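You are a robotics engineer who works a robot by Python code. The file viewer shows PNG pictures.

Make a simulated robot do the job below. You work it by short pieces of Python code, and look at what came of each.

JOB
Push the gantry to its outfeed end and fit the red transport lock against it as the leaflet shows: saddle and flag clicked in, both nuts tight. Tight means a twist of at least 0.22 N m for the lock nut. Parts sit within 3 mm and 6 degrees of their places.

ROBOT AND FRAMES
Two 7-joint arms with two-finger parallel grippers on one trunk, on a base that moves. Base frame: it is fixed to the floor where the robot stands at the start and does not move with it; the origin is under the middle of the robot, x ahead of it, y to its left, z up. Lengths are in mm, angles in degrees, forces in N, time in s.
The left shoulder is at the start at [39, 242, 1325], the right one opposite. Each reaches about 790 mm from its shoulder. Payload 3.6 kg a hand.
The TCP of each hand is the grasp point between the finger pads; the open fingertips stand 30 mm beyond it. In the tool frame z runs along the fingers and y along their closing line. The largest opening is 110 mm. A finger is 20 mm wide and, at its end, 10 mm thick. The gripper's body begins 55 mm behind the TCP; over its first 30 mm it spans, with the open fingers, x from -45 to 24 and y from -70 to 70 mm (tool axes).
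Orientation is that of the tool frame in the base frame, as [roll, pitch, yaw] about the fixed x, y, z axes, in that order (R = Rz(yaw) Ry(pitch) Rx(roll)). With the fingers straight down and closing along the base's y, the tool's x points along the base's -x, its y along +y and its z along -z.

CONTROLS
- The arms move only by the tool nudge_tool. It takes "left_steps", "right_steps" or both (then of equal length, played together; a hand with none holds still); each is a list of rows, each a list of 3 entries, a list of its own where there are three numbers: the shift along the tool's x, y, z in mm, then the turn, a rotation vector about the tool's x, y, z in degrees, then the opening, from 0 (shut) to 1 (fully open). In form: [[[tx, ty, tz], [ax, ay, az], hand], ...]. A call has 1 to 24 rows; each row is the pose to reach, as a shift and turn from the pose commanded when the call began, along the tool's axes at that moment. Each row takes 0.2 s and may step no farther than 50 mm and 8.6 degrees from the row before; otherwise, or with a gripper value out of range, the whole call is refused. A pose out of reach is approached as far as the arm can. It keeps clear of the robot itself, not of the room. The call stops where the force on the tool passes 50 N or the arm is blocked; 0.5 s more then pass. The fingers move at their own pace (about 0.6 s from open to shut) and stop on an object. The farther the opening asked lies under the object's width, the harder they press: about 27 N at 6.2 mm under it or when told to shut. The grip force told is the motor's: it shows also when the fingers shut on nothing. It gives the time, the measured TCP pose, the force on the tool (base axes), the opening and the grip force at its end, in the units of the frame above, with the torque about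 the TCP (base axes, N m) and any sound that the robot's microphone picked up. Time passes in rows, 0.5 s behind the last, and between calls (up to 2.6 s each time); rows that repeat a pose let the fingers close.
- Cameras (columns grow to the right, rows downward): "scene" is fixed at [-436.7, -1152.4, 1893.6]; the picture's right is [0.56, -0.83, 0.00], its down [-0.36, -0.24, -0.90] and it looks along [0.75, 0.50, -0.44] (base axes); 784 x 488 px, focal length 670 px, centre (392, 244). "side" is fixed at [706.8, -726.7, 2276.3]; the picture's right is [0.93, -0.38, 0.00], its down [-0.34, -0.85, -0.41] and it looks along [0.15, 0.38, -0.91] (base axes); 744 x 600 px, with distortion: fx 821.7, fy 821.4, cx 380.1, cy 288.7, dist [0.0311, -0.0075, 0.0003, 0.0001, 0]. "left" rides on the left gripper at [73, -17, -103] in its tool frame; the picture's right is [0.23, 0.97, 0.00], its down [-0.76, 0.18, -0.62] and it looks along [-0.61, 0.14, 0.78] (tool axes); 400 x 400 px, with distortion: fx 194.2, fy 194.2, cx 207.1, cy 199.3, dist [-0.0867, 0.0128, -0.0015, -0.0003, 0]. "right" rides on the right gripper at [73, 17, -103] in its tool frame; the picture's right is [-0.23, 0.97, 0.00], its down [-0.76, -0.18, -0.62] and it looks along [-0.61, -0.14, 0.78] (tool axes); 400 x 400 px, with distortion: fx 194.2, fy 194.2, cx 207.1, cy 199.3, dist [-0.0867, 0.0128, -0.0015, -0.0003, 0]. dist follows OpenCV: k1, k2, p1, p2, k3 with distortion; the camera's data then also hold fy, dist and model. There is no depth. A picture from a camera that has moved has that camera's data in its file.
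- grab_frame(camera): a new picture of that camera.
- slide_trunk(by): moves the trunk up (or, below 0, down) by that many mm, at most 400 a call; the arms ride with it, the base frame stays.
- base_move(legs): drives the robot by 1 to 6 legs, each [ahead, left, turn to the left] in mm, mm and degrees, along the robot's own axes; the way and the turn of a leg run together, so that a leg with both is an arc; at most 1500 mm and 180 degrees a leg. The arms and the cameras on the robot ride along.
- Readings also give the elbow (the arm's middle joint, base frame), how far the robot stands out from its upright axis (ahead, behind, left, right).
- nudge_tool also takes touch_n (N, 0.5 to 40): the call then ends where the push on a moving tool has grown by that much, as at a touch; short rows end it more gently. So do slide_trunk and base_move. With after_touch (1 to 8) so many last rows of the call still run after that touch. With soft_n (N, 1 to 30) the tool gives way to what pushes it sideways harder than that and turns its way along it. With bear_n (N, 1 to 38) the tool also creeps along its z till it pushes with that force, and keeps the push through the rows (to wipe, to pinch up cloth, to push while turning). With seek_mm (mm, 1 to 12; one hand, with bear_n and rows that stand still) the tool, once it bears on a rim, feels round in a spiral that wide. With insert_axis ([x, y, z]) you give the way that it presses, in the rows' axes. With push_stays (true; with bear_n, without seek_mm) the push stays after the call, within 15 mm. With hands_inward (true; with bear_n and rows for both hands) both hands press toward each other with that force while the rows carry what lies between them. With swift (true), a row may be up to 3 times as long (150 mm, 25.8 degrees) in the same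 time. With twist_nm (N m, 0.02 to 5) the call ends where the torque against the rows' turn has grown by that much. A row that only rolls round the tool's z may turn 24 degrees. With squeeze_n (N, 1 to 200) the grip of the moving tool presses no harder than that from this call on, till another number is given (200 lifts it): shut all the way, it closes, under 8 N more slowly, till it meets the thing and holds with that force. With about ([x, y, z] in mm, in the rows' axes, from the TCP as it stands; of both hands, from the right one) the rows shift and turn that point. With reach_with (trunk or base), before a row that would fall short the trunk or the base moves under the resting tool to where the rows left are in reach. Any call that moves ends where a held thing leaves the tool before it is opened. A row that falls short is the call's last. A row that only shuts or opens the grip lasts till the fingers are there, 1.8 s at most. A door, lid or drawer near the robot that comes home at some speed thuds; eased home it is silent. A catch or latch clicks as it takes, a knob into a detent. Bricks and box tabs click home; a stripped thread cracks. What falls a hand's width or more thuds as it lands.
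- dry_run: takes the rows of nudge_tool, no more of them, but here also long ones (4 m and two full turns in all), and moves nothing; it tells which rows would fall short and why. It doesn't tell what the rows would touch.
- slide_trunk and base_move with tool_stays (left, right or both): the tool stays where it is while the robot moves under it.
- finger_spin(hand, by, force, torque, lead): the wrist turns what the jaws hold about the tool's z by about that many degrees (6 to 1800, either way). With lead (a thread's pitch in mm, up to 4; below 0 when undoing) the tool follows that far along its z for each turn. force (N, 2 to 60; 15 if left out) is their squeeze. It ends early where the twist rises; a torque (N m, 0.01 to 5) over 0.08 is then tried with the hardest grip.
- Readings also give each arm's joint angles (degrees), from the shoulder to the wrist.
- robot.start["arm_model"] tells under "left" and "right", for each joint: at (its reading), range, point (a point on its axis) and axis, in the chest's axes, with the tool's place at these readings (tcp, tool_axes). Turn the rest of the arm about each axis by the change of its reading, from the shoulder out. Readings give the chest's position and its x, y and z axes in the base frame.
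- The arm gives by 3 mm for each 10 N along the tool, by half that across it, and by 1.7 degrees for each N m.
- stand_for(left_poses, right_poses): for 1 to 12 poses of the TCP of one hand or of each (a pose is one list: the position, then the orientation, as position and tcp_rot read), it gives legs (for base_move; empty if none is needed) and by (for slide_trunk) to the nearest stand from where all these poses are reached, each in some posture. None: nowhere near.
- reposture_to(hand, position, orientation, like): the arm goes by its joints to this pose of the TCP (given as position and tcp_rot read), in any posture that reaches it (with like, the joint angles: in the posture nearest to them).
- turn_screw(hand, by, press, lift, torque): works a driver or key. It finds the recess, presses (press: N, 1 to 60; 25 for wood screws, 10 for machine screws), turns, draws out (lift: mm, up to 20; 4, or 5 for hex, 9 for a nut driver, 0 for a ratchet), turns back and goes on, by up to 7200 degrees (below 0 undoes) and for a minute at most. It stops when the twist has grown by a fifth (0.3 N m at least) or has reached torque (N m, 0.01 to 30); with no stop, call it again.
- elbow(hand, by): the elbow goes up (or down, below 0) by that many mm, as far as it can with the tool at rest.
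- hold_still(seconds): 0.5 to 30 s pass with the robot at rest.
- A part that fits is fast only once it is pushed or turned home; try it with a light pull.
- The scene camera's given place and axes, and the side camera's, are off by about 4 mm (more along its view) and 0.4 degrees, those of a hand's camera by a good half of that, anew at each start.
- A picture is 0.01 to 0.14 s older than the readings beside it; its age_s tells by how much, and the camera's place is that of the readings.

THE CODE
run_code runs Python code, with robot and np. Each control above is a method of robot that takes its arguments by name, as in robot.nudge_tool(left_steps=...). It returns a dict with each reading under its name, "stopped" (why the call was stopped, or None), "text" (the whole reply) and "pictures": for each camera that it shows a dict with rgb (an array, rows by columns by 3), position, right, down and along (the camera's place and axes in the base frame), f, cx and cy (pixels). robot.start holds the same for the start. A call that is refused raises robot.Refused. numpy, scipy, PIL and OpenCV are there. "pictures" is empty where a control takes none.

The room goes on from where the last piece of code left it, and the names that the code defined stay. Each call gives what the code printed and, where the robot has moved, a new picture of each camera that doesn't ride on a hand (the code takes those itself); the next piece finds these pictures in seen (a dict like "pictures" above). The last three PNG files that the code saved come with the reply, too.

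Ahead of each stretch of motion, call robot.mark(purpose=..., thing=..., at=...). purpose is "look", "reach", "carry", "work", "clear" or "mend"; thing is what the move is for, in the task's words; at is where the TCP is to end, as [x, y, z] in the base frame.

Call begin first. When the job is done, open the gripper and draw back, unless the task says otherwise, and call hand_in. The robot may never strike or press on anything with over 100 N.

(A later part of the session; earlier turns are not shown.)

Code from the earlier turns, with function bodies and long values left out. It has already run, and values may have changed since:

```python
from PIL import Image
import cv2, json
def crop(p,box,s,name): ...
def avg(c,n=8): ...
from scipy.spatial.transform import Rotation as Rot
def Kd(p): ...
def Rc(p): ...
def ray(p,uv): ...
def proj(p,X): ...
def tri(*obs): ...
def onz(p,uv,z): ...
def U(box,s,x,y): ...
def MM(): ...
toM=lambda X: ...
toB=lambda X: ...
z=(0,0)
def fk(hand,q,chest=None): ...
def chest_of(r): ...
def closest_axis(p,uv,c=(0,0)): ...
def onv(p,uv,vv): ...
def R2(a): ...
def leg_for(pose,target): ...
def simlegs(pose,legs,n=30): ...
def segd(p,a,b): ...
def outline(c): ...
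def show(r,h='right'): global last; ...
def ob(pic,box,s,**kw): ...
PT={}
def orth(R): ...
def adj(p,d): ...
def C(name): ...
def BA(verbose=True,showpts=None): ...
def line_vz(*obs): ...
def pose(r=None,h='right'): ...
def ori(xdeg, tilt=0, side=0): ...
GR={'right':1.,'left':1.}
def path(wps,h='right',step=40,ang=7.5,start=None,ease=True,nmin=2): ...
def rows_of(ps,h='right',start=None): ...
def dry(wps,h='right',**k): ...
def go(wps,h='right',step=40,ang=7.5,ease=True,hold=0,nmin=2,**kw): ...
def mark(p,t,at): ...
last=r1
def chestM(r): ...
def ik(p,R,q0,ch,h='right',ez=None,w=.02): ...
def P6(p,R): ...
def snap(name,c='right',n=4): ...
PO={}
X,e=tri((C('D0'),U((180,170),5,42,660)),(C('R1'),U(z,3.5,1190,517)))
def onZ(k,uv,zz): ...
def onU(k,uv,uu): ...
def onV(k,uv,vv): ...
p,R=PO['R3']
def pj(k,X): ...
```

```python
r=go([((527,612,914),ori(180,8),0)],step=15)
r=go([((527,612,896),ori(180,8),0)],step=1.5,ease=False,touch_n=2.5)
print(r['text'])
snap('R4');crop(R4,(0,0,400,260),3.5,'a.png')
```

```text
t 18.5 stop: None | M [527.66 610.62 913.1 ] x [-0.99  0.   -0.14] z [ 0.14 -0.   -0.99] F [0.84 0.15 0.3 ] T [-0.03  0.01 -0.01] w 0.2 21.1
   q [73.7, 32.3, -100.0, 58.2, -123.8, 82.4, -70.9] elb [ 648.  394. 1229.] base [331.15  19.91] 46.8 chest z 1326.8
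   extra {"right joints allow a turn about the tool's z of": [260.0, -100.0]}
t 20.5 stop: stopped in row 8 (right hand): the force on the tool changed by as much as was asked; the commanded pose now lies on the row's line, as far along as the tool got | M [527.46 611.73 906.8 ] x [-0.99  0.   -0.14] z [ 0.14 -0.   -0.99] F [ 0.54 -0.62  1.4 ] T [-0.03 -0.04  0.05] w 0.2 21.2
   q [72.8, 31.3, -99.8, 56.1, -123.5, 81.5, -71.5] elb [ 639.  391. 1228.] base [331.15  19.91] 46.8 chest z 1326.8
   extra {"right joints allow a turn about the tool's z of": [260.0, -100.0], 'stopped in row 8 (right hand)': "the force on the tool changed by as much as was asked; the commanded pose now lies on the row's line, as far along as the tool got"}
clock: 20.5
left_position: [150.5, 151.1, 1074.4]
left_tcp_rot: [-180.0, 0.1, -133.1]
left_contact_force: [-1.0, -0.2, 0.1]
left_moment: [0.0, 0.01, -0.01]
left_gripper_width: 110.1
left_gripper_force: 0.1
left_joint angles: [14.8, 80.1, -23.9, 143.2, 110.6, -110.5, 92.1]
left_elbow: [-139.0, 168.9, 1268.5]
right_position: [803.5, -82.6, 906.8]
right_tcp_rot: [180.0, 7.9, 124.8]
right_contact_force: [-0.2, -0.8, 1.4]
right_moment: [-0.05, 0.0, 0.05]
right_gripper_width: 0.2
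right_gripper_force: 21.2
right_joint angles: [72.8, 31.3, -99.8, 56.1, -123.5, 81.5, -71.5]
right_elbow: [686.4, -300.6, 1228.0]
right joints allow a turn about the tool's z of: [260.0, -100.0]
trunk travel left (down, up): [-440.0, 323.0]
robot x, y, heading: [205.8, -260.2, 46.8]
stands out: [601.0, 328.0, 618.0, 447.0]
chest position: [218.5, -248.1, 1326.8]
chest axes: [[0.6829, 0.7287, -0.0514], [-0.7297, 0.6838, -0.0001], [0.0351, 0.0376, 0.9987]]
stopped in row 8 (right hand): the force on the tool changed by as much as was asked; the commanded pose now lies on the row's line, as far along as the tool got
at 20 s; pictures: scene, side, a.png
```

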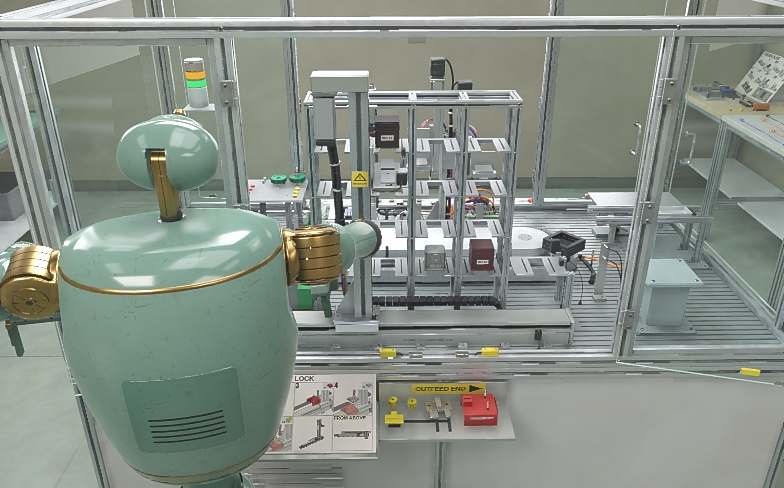

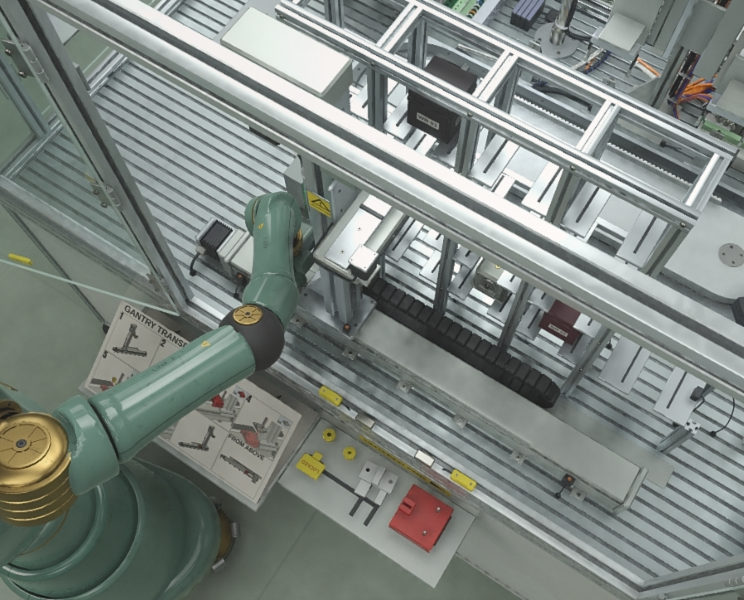

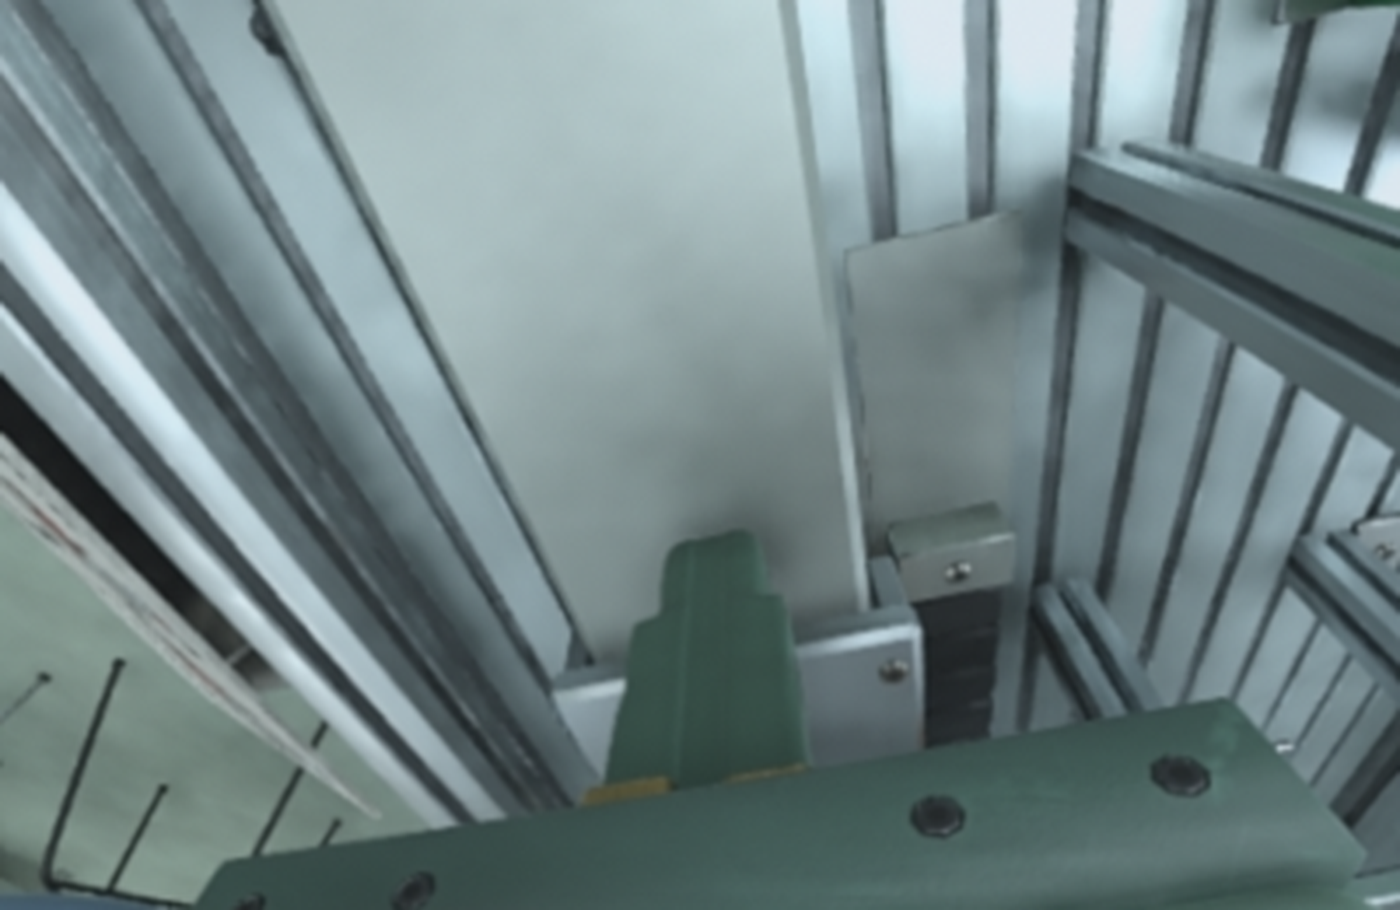

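```python
mark('work','gantry',(1050,612,908))
r=go([((531,612,908.2),ori(180,8),0),((580,612,908.2),ori(180,8),0)],step=4,touch_n=35)
snap('R5');crop(R5,(0,0,400,260),3.5,'a.png')
```

```text
t 23.8 stop: None | M [573.55 611.9  908.3 ] x [-0.99 -0.01 -0.12] z [ 0.12 -0.   -0.99] F [-11.54  -0.12  -0.6 ] T [0.01 0.4  0.  ] w 0.2 20.9
   q [72.5, 37.4, -99.3, 58.0, -121.6, 79.6, -75.7] elb [ 671.  385. 1229.] base [331.15  19.91] 46.8 chest z 1326.9
   extra {"right joints allow a turn about the tool's z of": [260.0, -100.0]}
at 24 s; pictures: scene, side, a.png
```

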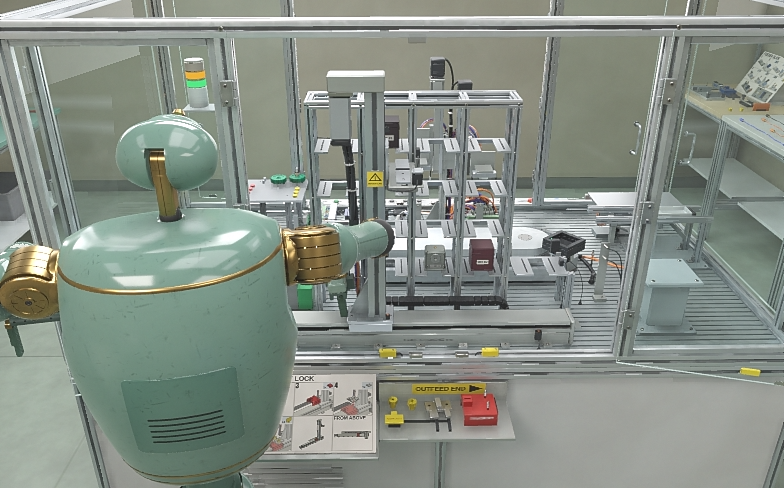

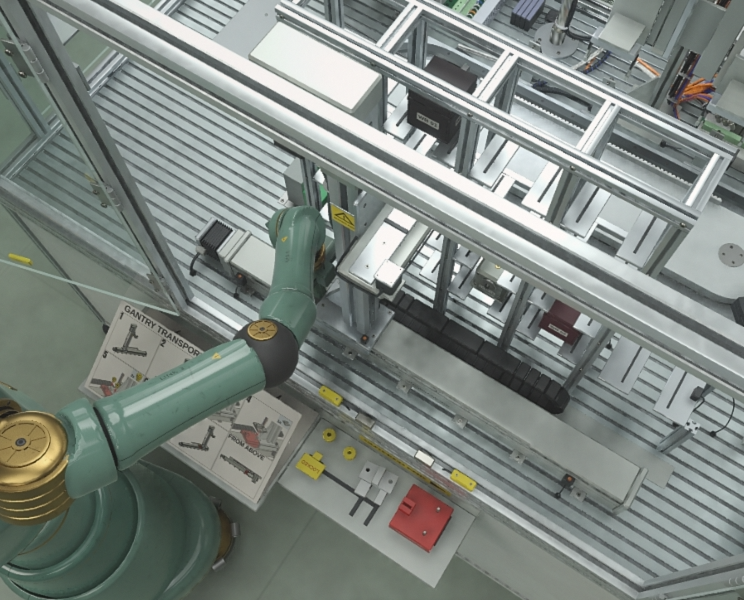

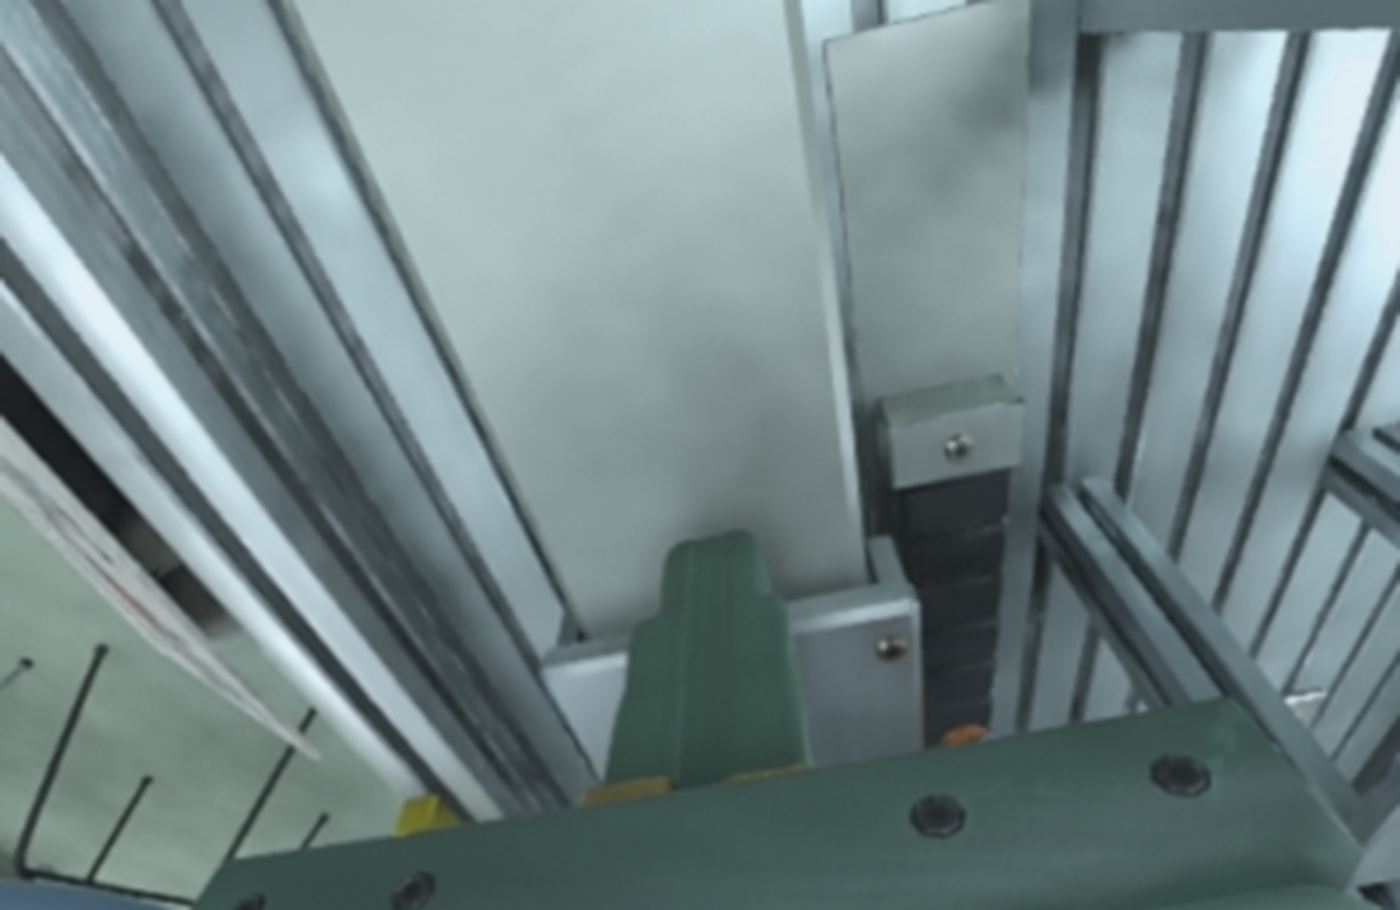

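```python
hd=last['robot x, y, heading'][2]
d=R2m=None
def rot2(a): a=np.radians(a);return np.array([[np.cos(a),-np.sin(a)],[np.sin(a),np.cos(a)]])
w=rot2(-hd)@toB([275,3,0])[:2];print(w)
r=robot.base_move(legs=[[float(w[0]),float(w[1]),0]],touch_n=22);show(r)
snap('R6');crop(R6,(0,0,400,260),3.5,'a.png')
```

```text
[ -53.77 -269.71]
t 33.4 stop: None | M [847.12 612.72 908.6 ] x [-0.99 -0.   -0.12] z [ 0.12 -0.01 -0.99] F [-11.07  -1.18  -1.5 ] T [-0.03  0.32  0.01] w 0.2 21.6
   q [72.6, 37.3, -99.3, 57.9, -121.5, 79.7, -75.9] elb [ 943.  384. 1230.] base [602.67  24.61] 46.4 chest z 1327.3
at 33 s; pictures: scene, side, a.png
```

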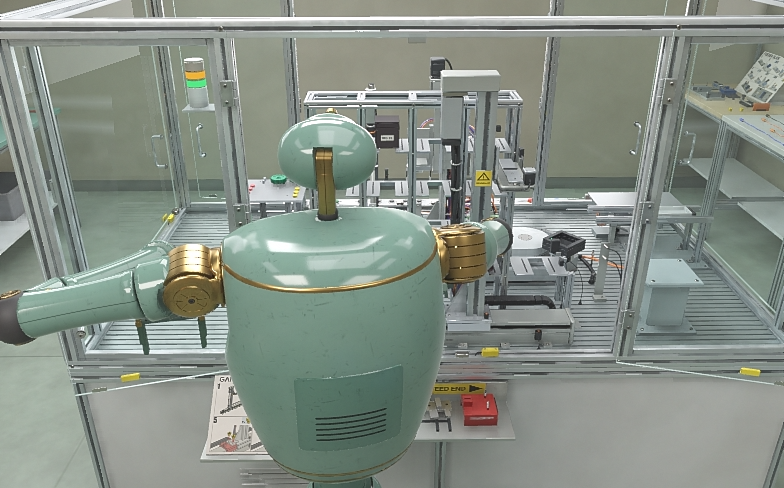

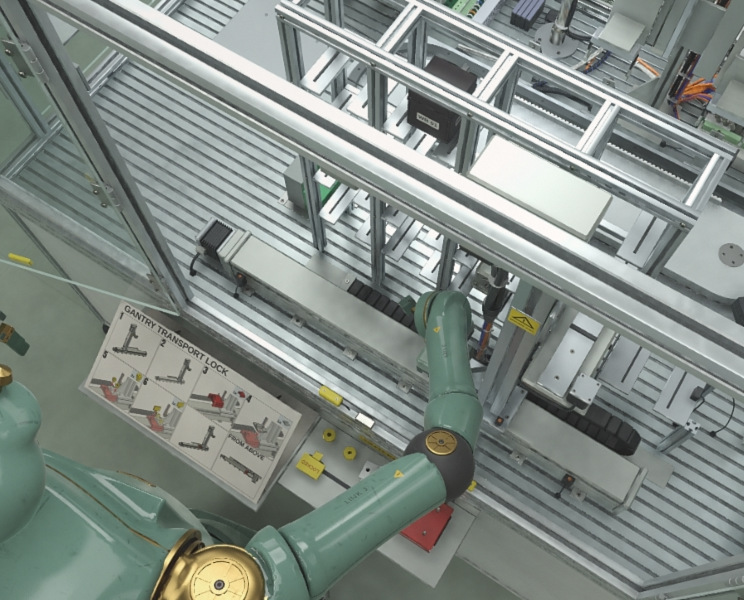

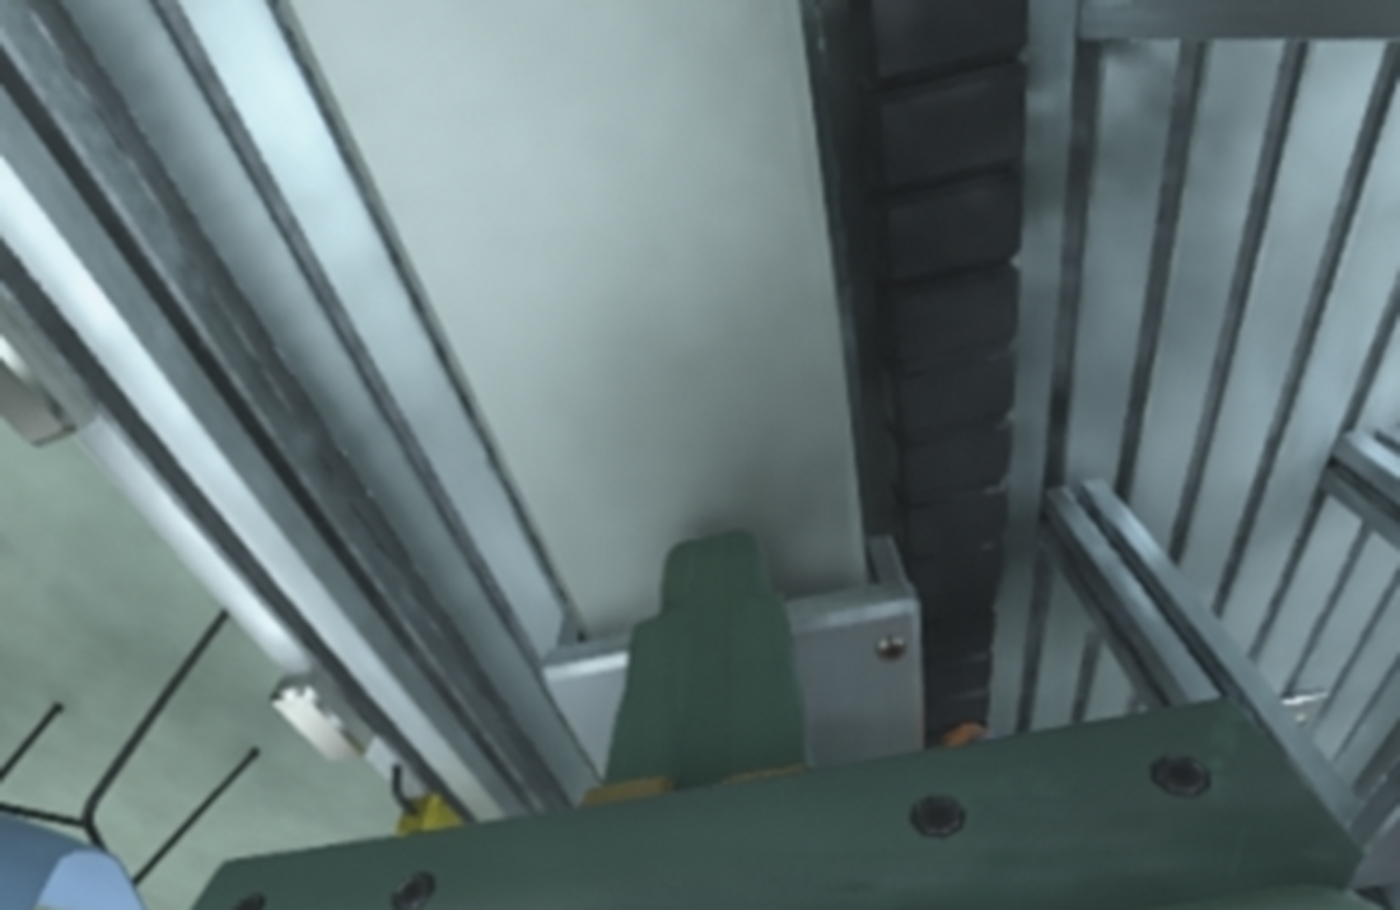

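```python
CMD={'right':(np.array([853.5,612.9,908.4]),ori(179.6,8))}
def go(wps,h='right',step=40,ang=7.5,ease=True,hold=0,nmin=2,dry=False,extra=None,**kw):
    st=CMD[h];ps=path(wps,h,step,ang,start=st,ease=ease,nmin=nmin);ps+=[ps[-1]]*hold
    if extra: ps+=extra
    return run(ps,h,dry,**kw)
def run(ps,h='right',dry=False,**kw):
    st=CMD[h];rows=rows_of(ps,h,start=st)
    if dry:
        d=robot.dry_run(**{h+'_steps':rows});print(len(rows),'rows:',d['text']);return d
    r=robot.nudge_tool(**{h+'_steps':rows},**kw);GR[h]=rows[-1][2];show(r,h)
    if r['stopped'] or 'bear_n' in kw or 'soft_n' in kw:
        p,R=pose(r,h);al=[st+(0,)]+ps;best=None
        for a,b in zip(al[:-1],al[1:]):
            rv=Rot.from_matrix(a[1].T@b[1]).as_rotvec()
            for t in np.linspace(0,1,41):
                q=a[0]+t*(b[0]-a[0]);Q=a[1]@Rot.from_rotvec(rv*t).as_matrix()
                e=np.linalg.norm(q-p)**2+np.degrees(Rot.from_matrix(Q.T@R).magnitude())**2
                if best is None or e<best[0]: best=(e,q,Q)
        CMD[h]=(best[1],best[2])
    else: CMD[h]=(ps[-1][0].copy(),ps[-1][1].copy())
    p,R=pose(r,h);print('   meas-cmd',p-CMD[h][0],np.degrees(Rot.from_matrix(R@CMD[h][1].T).as_rotvec()))
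    return r
go([((1070,612.9,909.2),None,0)],step=10,ease=False,dry=True)
r=go([((980,612.9,908.9),None,0)],step=10,ease=False,touch_n=14)
```

```text
22 rows: every row is in reach
t 38.9 stop: None | M [968.73 612.26 908.5 ] x [-0.99 -0.01 -0.11] z [ 0.11 -0.01 -0.99] F [-10.9   -2.52   1.7 ] T [-0.07  0.34 -0.03] w 0.2 21.4
   q [70.3, 46.9, -97.3, 51.2, -114.7, 75.4, -92.2] elb [ 992.  362. 1235.] base [602.61  24.53] 46.3 chest z 1327.0
   extra {"right joints allow a turn about the tool's z of": [270.0, -80.0]}
   meas-cmd [-11.27  -0.64  -0.4 ] [-0.4   1.8   0.65]
at 39 s; pictures: scene, side
```

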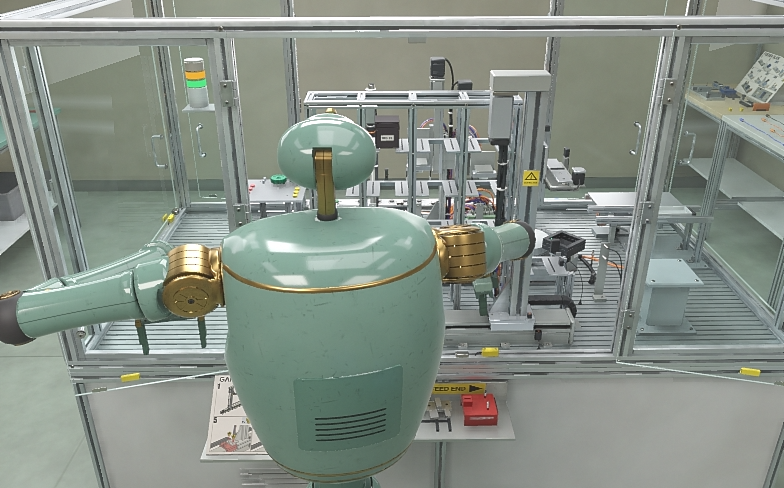

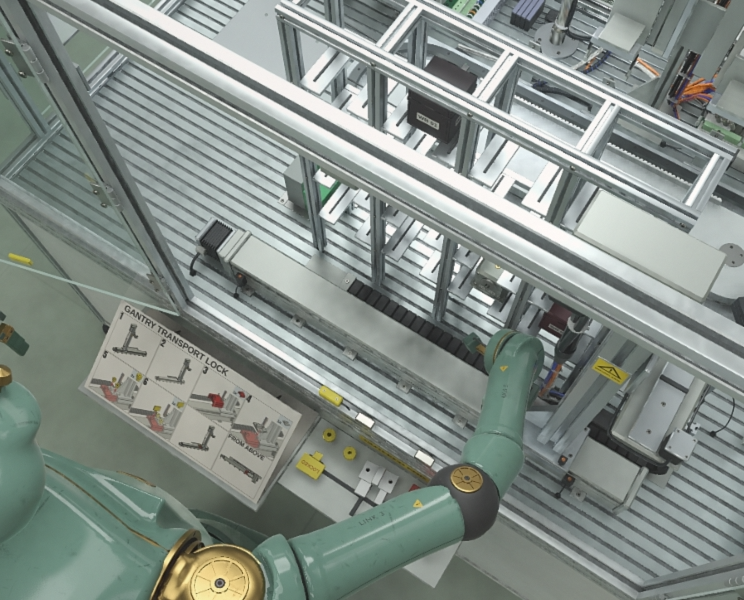

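```python
r=go([((1080,613.2,909.8),None,0)],step=4.5,ease=False,touch_n=13)
print(r['text'])
snap('R7');crop(R7,(0,0,400,260),3.5,'a.png')
```

```text
t 41.2 stop: stopped in row 9 (right hand): the force on the tool changed by as much as was asked; the commanded pose now lies on the row's line, as far along as the tool got | M [991.2  615.12 907.9 ] x [-0.99 -0.01 -0.1 ] z [ 0.1  -0.01 -0.99] F [-5.33 -0.3   2.  ] T [-0.04  0.13 -0.02] w 0.2 21.1
   q [69.6, 47.1, -96.6, 46.7, -112.5, 75.2, -97.5] elb [ 995.  361. 1232.] base [602.81  24.64] 46.3 chest z 1327.0
   extra {"right joints allow a turn about the tool's z of": [280.0, -80.0], 'stopped in row 9 (right hand)': "the force on the tool changed by as much as was asked; the commanded pose now lies on the row's line, as far along as the tool got"}
   meas-cmd [ 0.01  2.18 -1.1 ] [-0.6   2.1   0.73]
clock: 41.2
left_position: [308.3, -68.3, 1072.8]
left_tcp_rot: [-179.9, 0.0, -133.3]
left_contact_force: [-0.6, 0.6, 0.6]
left_moment: [0.02, 0.01, 0.0]
left_gripper_width: 110.1
left_gripper_force: 0.0
left_joint angles: [14.8, 80.1, -23.9, 143.2, 110.6, -110.5, 92.1]
left_elbow: [15.8, -51.4, 1264.9]
right_position: [1071.6, -461.0, 907.9]
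right_tcp_rot: [-179.4, 5.9, 125.3]
right_contact_force: [-3.3, 4.2, 2.0]
right_moment: [0.08, 0.11, -0.02]
right_gripper_width: 0.2
right_gripper_force: 21.1
right_joint angles: [69.6, 47.1, -96.6, 46.7, -112.5, 75.2, -97.5]
right_elbow: [865.4, -609.2, 1231.6]
right joints allow a turn about the tool's z of: [280.0, -80.0]
trunk travel left (down, up): [-440.0, 323.0]
robot x, y, heading: [365.1, -480.3, 46.3]
stands out: [564.0, 316.0, 619.0, 541.0]
chest position: [375.2, -467.3, 1327.0]
chest axes: [[0.6862, 0.7256, -0.0517], [-0.7266, 0.687, -0.0015], [0.0344, 0.0386, 0.9987]]
stopped in row 9 (right hand): the force on the tool changed by as much as was asked; the commanded pose now lies on the row's line, as far along as the tool got
at 41 s; pictures: scene, side, a.png
```

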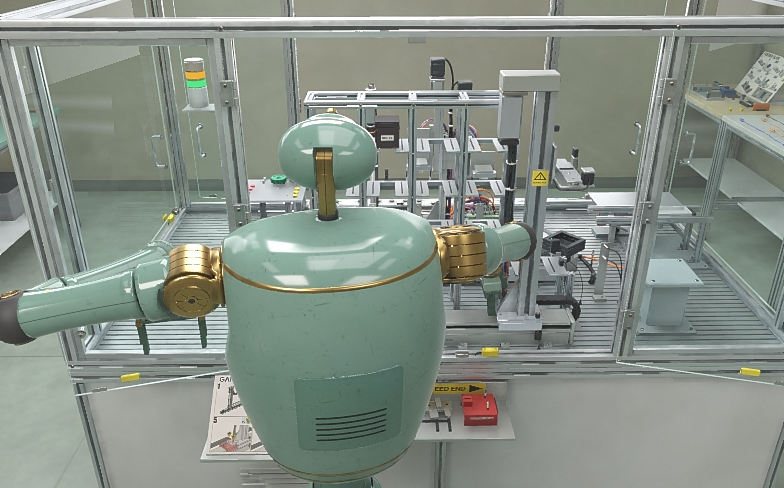

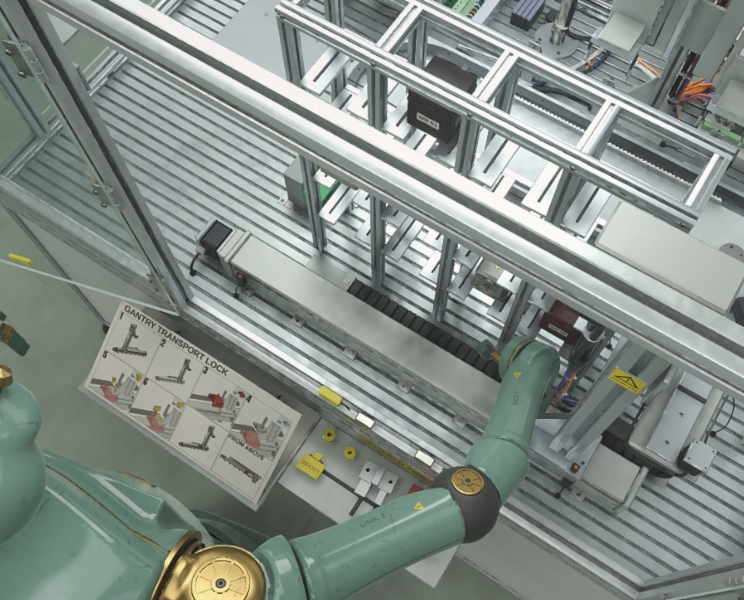

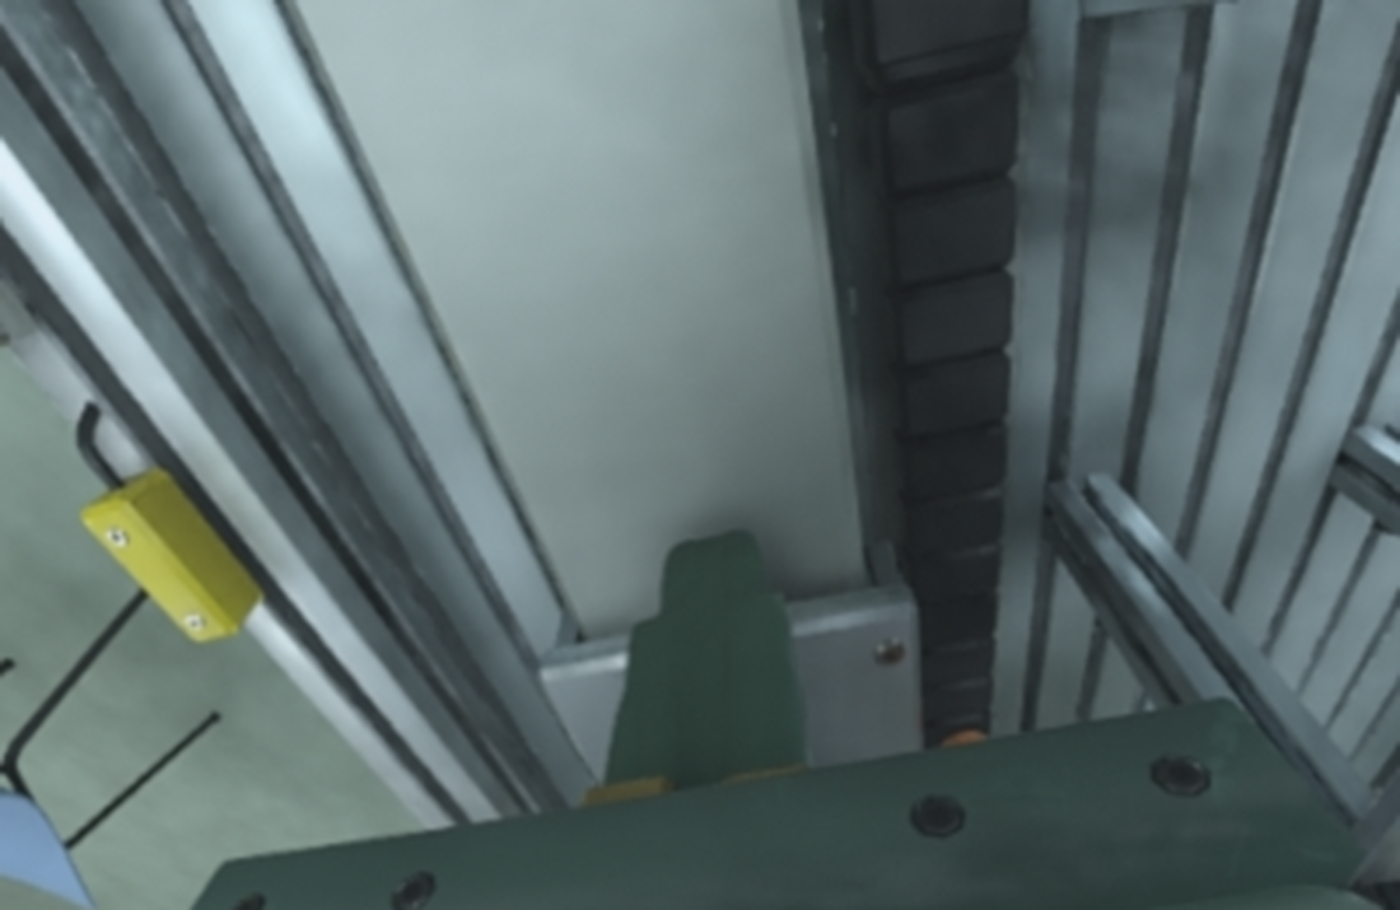

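```python
def rect(k,O,ex,ey,w,h,s):
    xs,ys=np.meshgrid((np.arange(int(w*s))+.5)/s,(np.arange(int(h*s))+.5)/s)
    X=np.array(O)+xs[...,None]*np.array(ex)+ys[...,None]*np.array(ey)
    p=C(k);c=(toB(X.reshape(-1,3))-p['position'])@Rc(p).T;K,d=Kd(p)
    x=c[:,0]/c[:,2];y=c[:,1]/c[:,2];r2=x*x+y*y;f=1+d[0]*r2+d[1]*r2*r2
    uu=(x*f+2*d[2]*x*y+d[3]*(r2+2*x*x))*K[0,0]+K[0,2];vv=(y*f+d[2]*(r2+2*y*y)+2*d[3]*x*y)*K[1,1]+K[1,2]
    return cv2.remap(p['rgb'],uu.reshape(xs.shape).astype(np.float32),vv.reshape(xs.shape).astype(np.float32),cv2.INTER_CUBIC)
TL,TR,BR=[toM(PT[n]) for n in('leafTL','leafTR','leafBR')]
ex=(TR-TL)/np.linalg.norm(TR-TL);ey=(BR-TR)/np.linalg.norm(BR-TR)
ims=[rect(k,TL+ex*305+ey*135,ex,ey,115,40,10) for k in('D0','R1','R2','S0')]
Image.fromarray(np.vstack(ims)).save('a.png')
ims=[rect(k,TL+ex*205+ey*15,ex,ey,215,100,7) for k in('D0','R2')]
Image.fromarray(np.vstack(ims)).save('b.png')
snap('D1','side')
Image.fromarray(np.vstack([rect(k,(300,760,860),(1,0,0),(0,-1,0),1000,280,1.5) for k in('D0','D1')])).save('c.png')
print(onZ('D0',U((180,170),5,120,290),872),onZ('D0',U((460,360),5,1045,590),800),onZ('D0',U((460,360),5,890,640),876),onZ('R3',U(z,3.5,900,200),800))
```

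```text
[311.7  607.91 872.  ] [1276.39  680.14  800.  ] [1225.94  610.23  876.  ] [495.65 678.87 800.  ]
at 41 s; pictures: a.png, b.png, c.png
```

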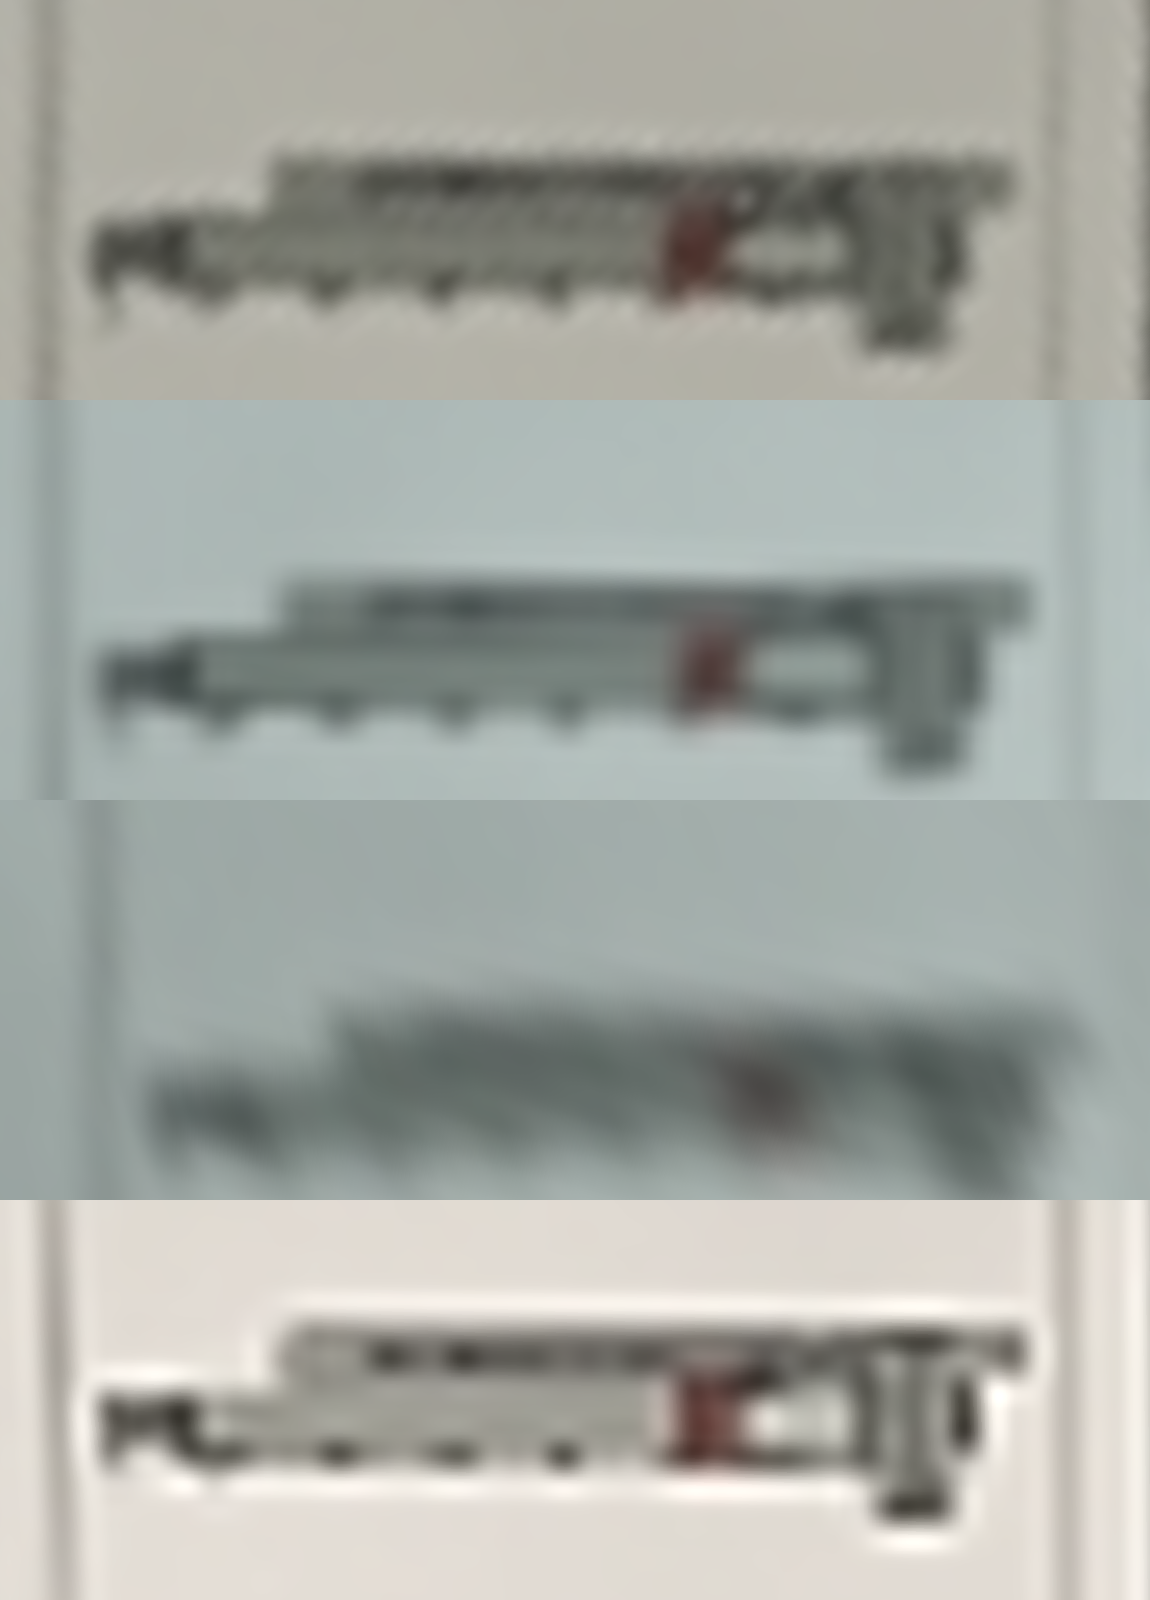

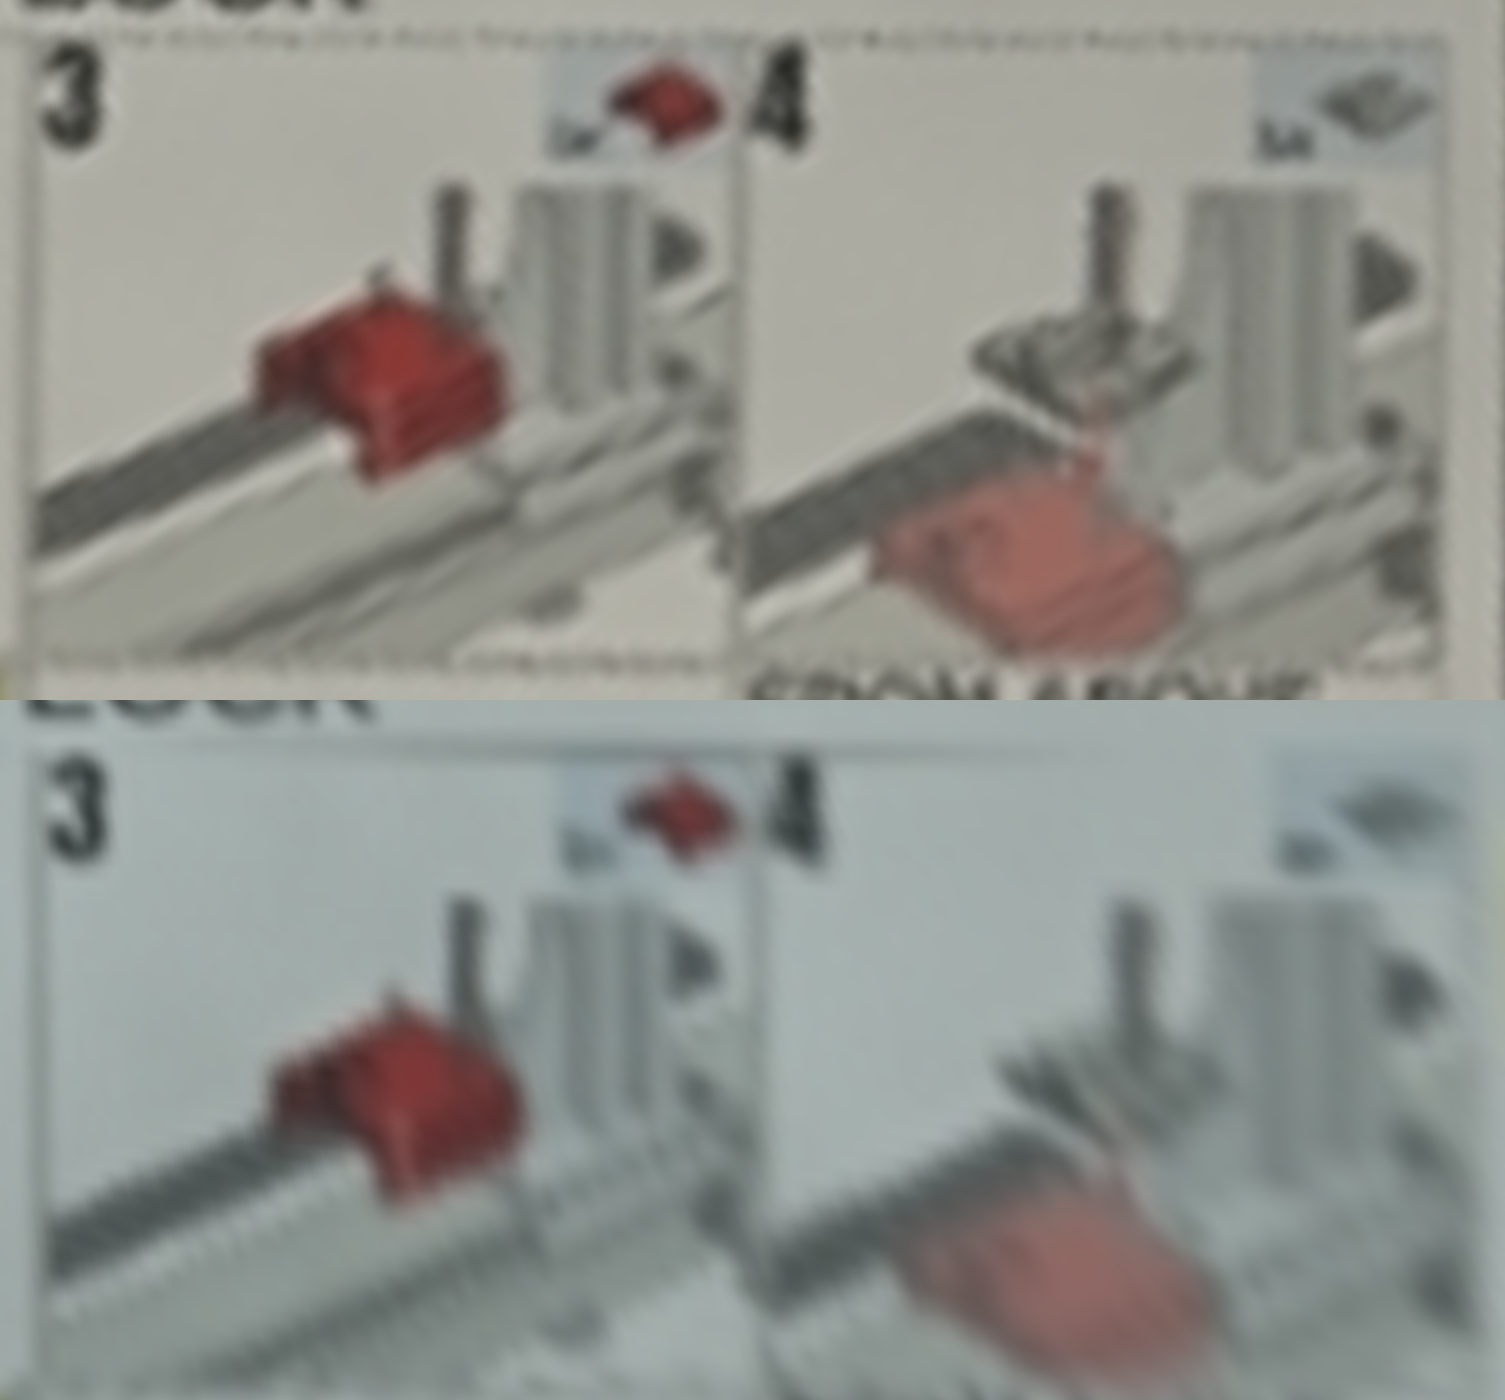

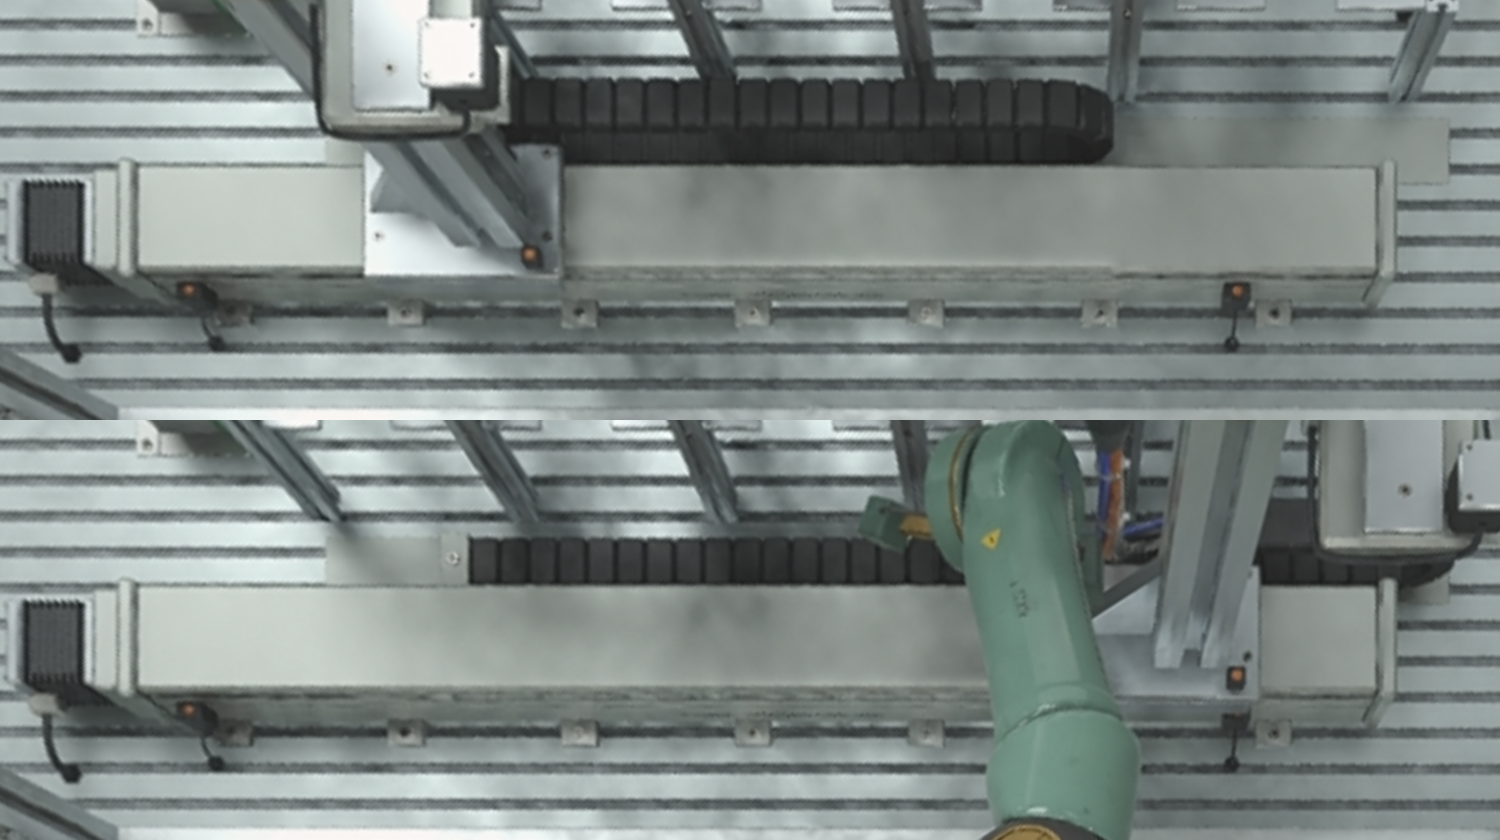

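```python
p,R=pose();CMD['right']=(p+[1,0,0],R)
mark('clear','gantry',(955,595,965))
r=go([((980,614,918),None,0),((955,595,965),ori(180,3),.85)],step=25)
def sync(h='right'): CMD[h]=pose(h=h)
snap('R8');crop(R8,(0,0,400,260),3.5,'a.png')
def toolpt(k,uv,axis,val):
    p,R=PO[k];o,d=ray(C(k),uv);o=R.T@(toM(o)-p);d=R.T@toM(d);return o+d*(val-o[axis])/d[axis]
for uv in [(1232,702),(222,860),(1365,855),(190,905)]: print(uv,toolpt('R8',U(z,3.5,*uv),2,-55),toolpt('R8',U(z,3.5,*uv),0,20),toolpt('R8',U(z,3.5,*uv),0,24))
for uv in [(843,553),(670,583),(296,636),(174,651),(92,720),(975,610)]: print(uv,toolpt('R8',U(z,2.5,*uv),0,20),toolpt('R8',U(z,2.5,*uv),0,24))
snap('D2','side');snap('S2','scene');crop(S2,(440,220,560,350),8,'b.png')
```

```text
t 42.3 stop: None | M [956.21 593.44 963.9 ] x [-1.    0.   -0.07] z [ 0.07  0.   -1.  ] F [ 0.42  0.07 -0.2 ] T [-0.    0.01  0.  ] w 92.9 0.1
   q [77.0, 56.5, -98.2, 70.2, -118.4, 81.0, -85.2] elb [1033.  343. 1267.] base [602.61  24.53] 46.3 chest z 1328.0
   extra {"right joints allow a turn about the tool's z of": [280.0, -90.0]}
   meas-cmd [ 1.21 -1.56 -1.1 ] [ 0.2  -1.1  -0.19]
(1232, 702) [ 22.41  56.22 -55.  ] [ 20.    58.12 -52.63] [ 24.    54.97 -56.56]
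(222, 860) [ 23.47 -51.35 -55.  ] [ 20.   -56.63 -51.51] [ 24.   -50.55 -55.53]
(1365, 855) [ -7.42  79.81 -55.  ] [ 20.    58.18 -71.52] [ 24.    55.03 -73.93]
(190, 905) [ 16.42 -62.45 -55.  ] [ 20.   -56.98 -58.12] [ 24.   -50.87 -61.61]
(843, 553) [ 20.    49.14 -60.33] [ 24.    46.71 -63.64]
(670, 583) [ 20.    27.33 -60.41] [ 24.    26.66 -63.72]
(296, 636) [ 20.   -25.73 -60.1 ] [ 24.   -22.14 -63.43]
(174, 651) [ 20.   -47.83 -60.04] [ 24.   -42.45 -63.37]
(92, 720) [ 20.   -56.04 -71.05] [ 24.   -50.01 -73.5 ]
(975, 610) [ 20.    58.24 -71.44] [ 24.    55.08 -73.86]
at 42 s; pictures: scene, side, a.png, b.png
```

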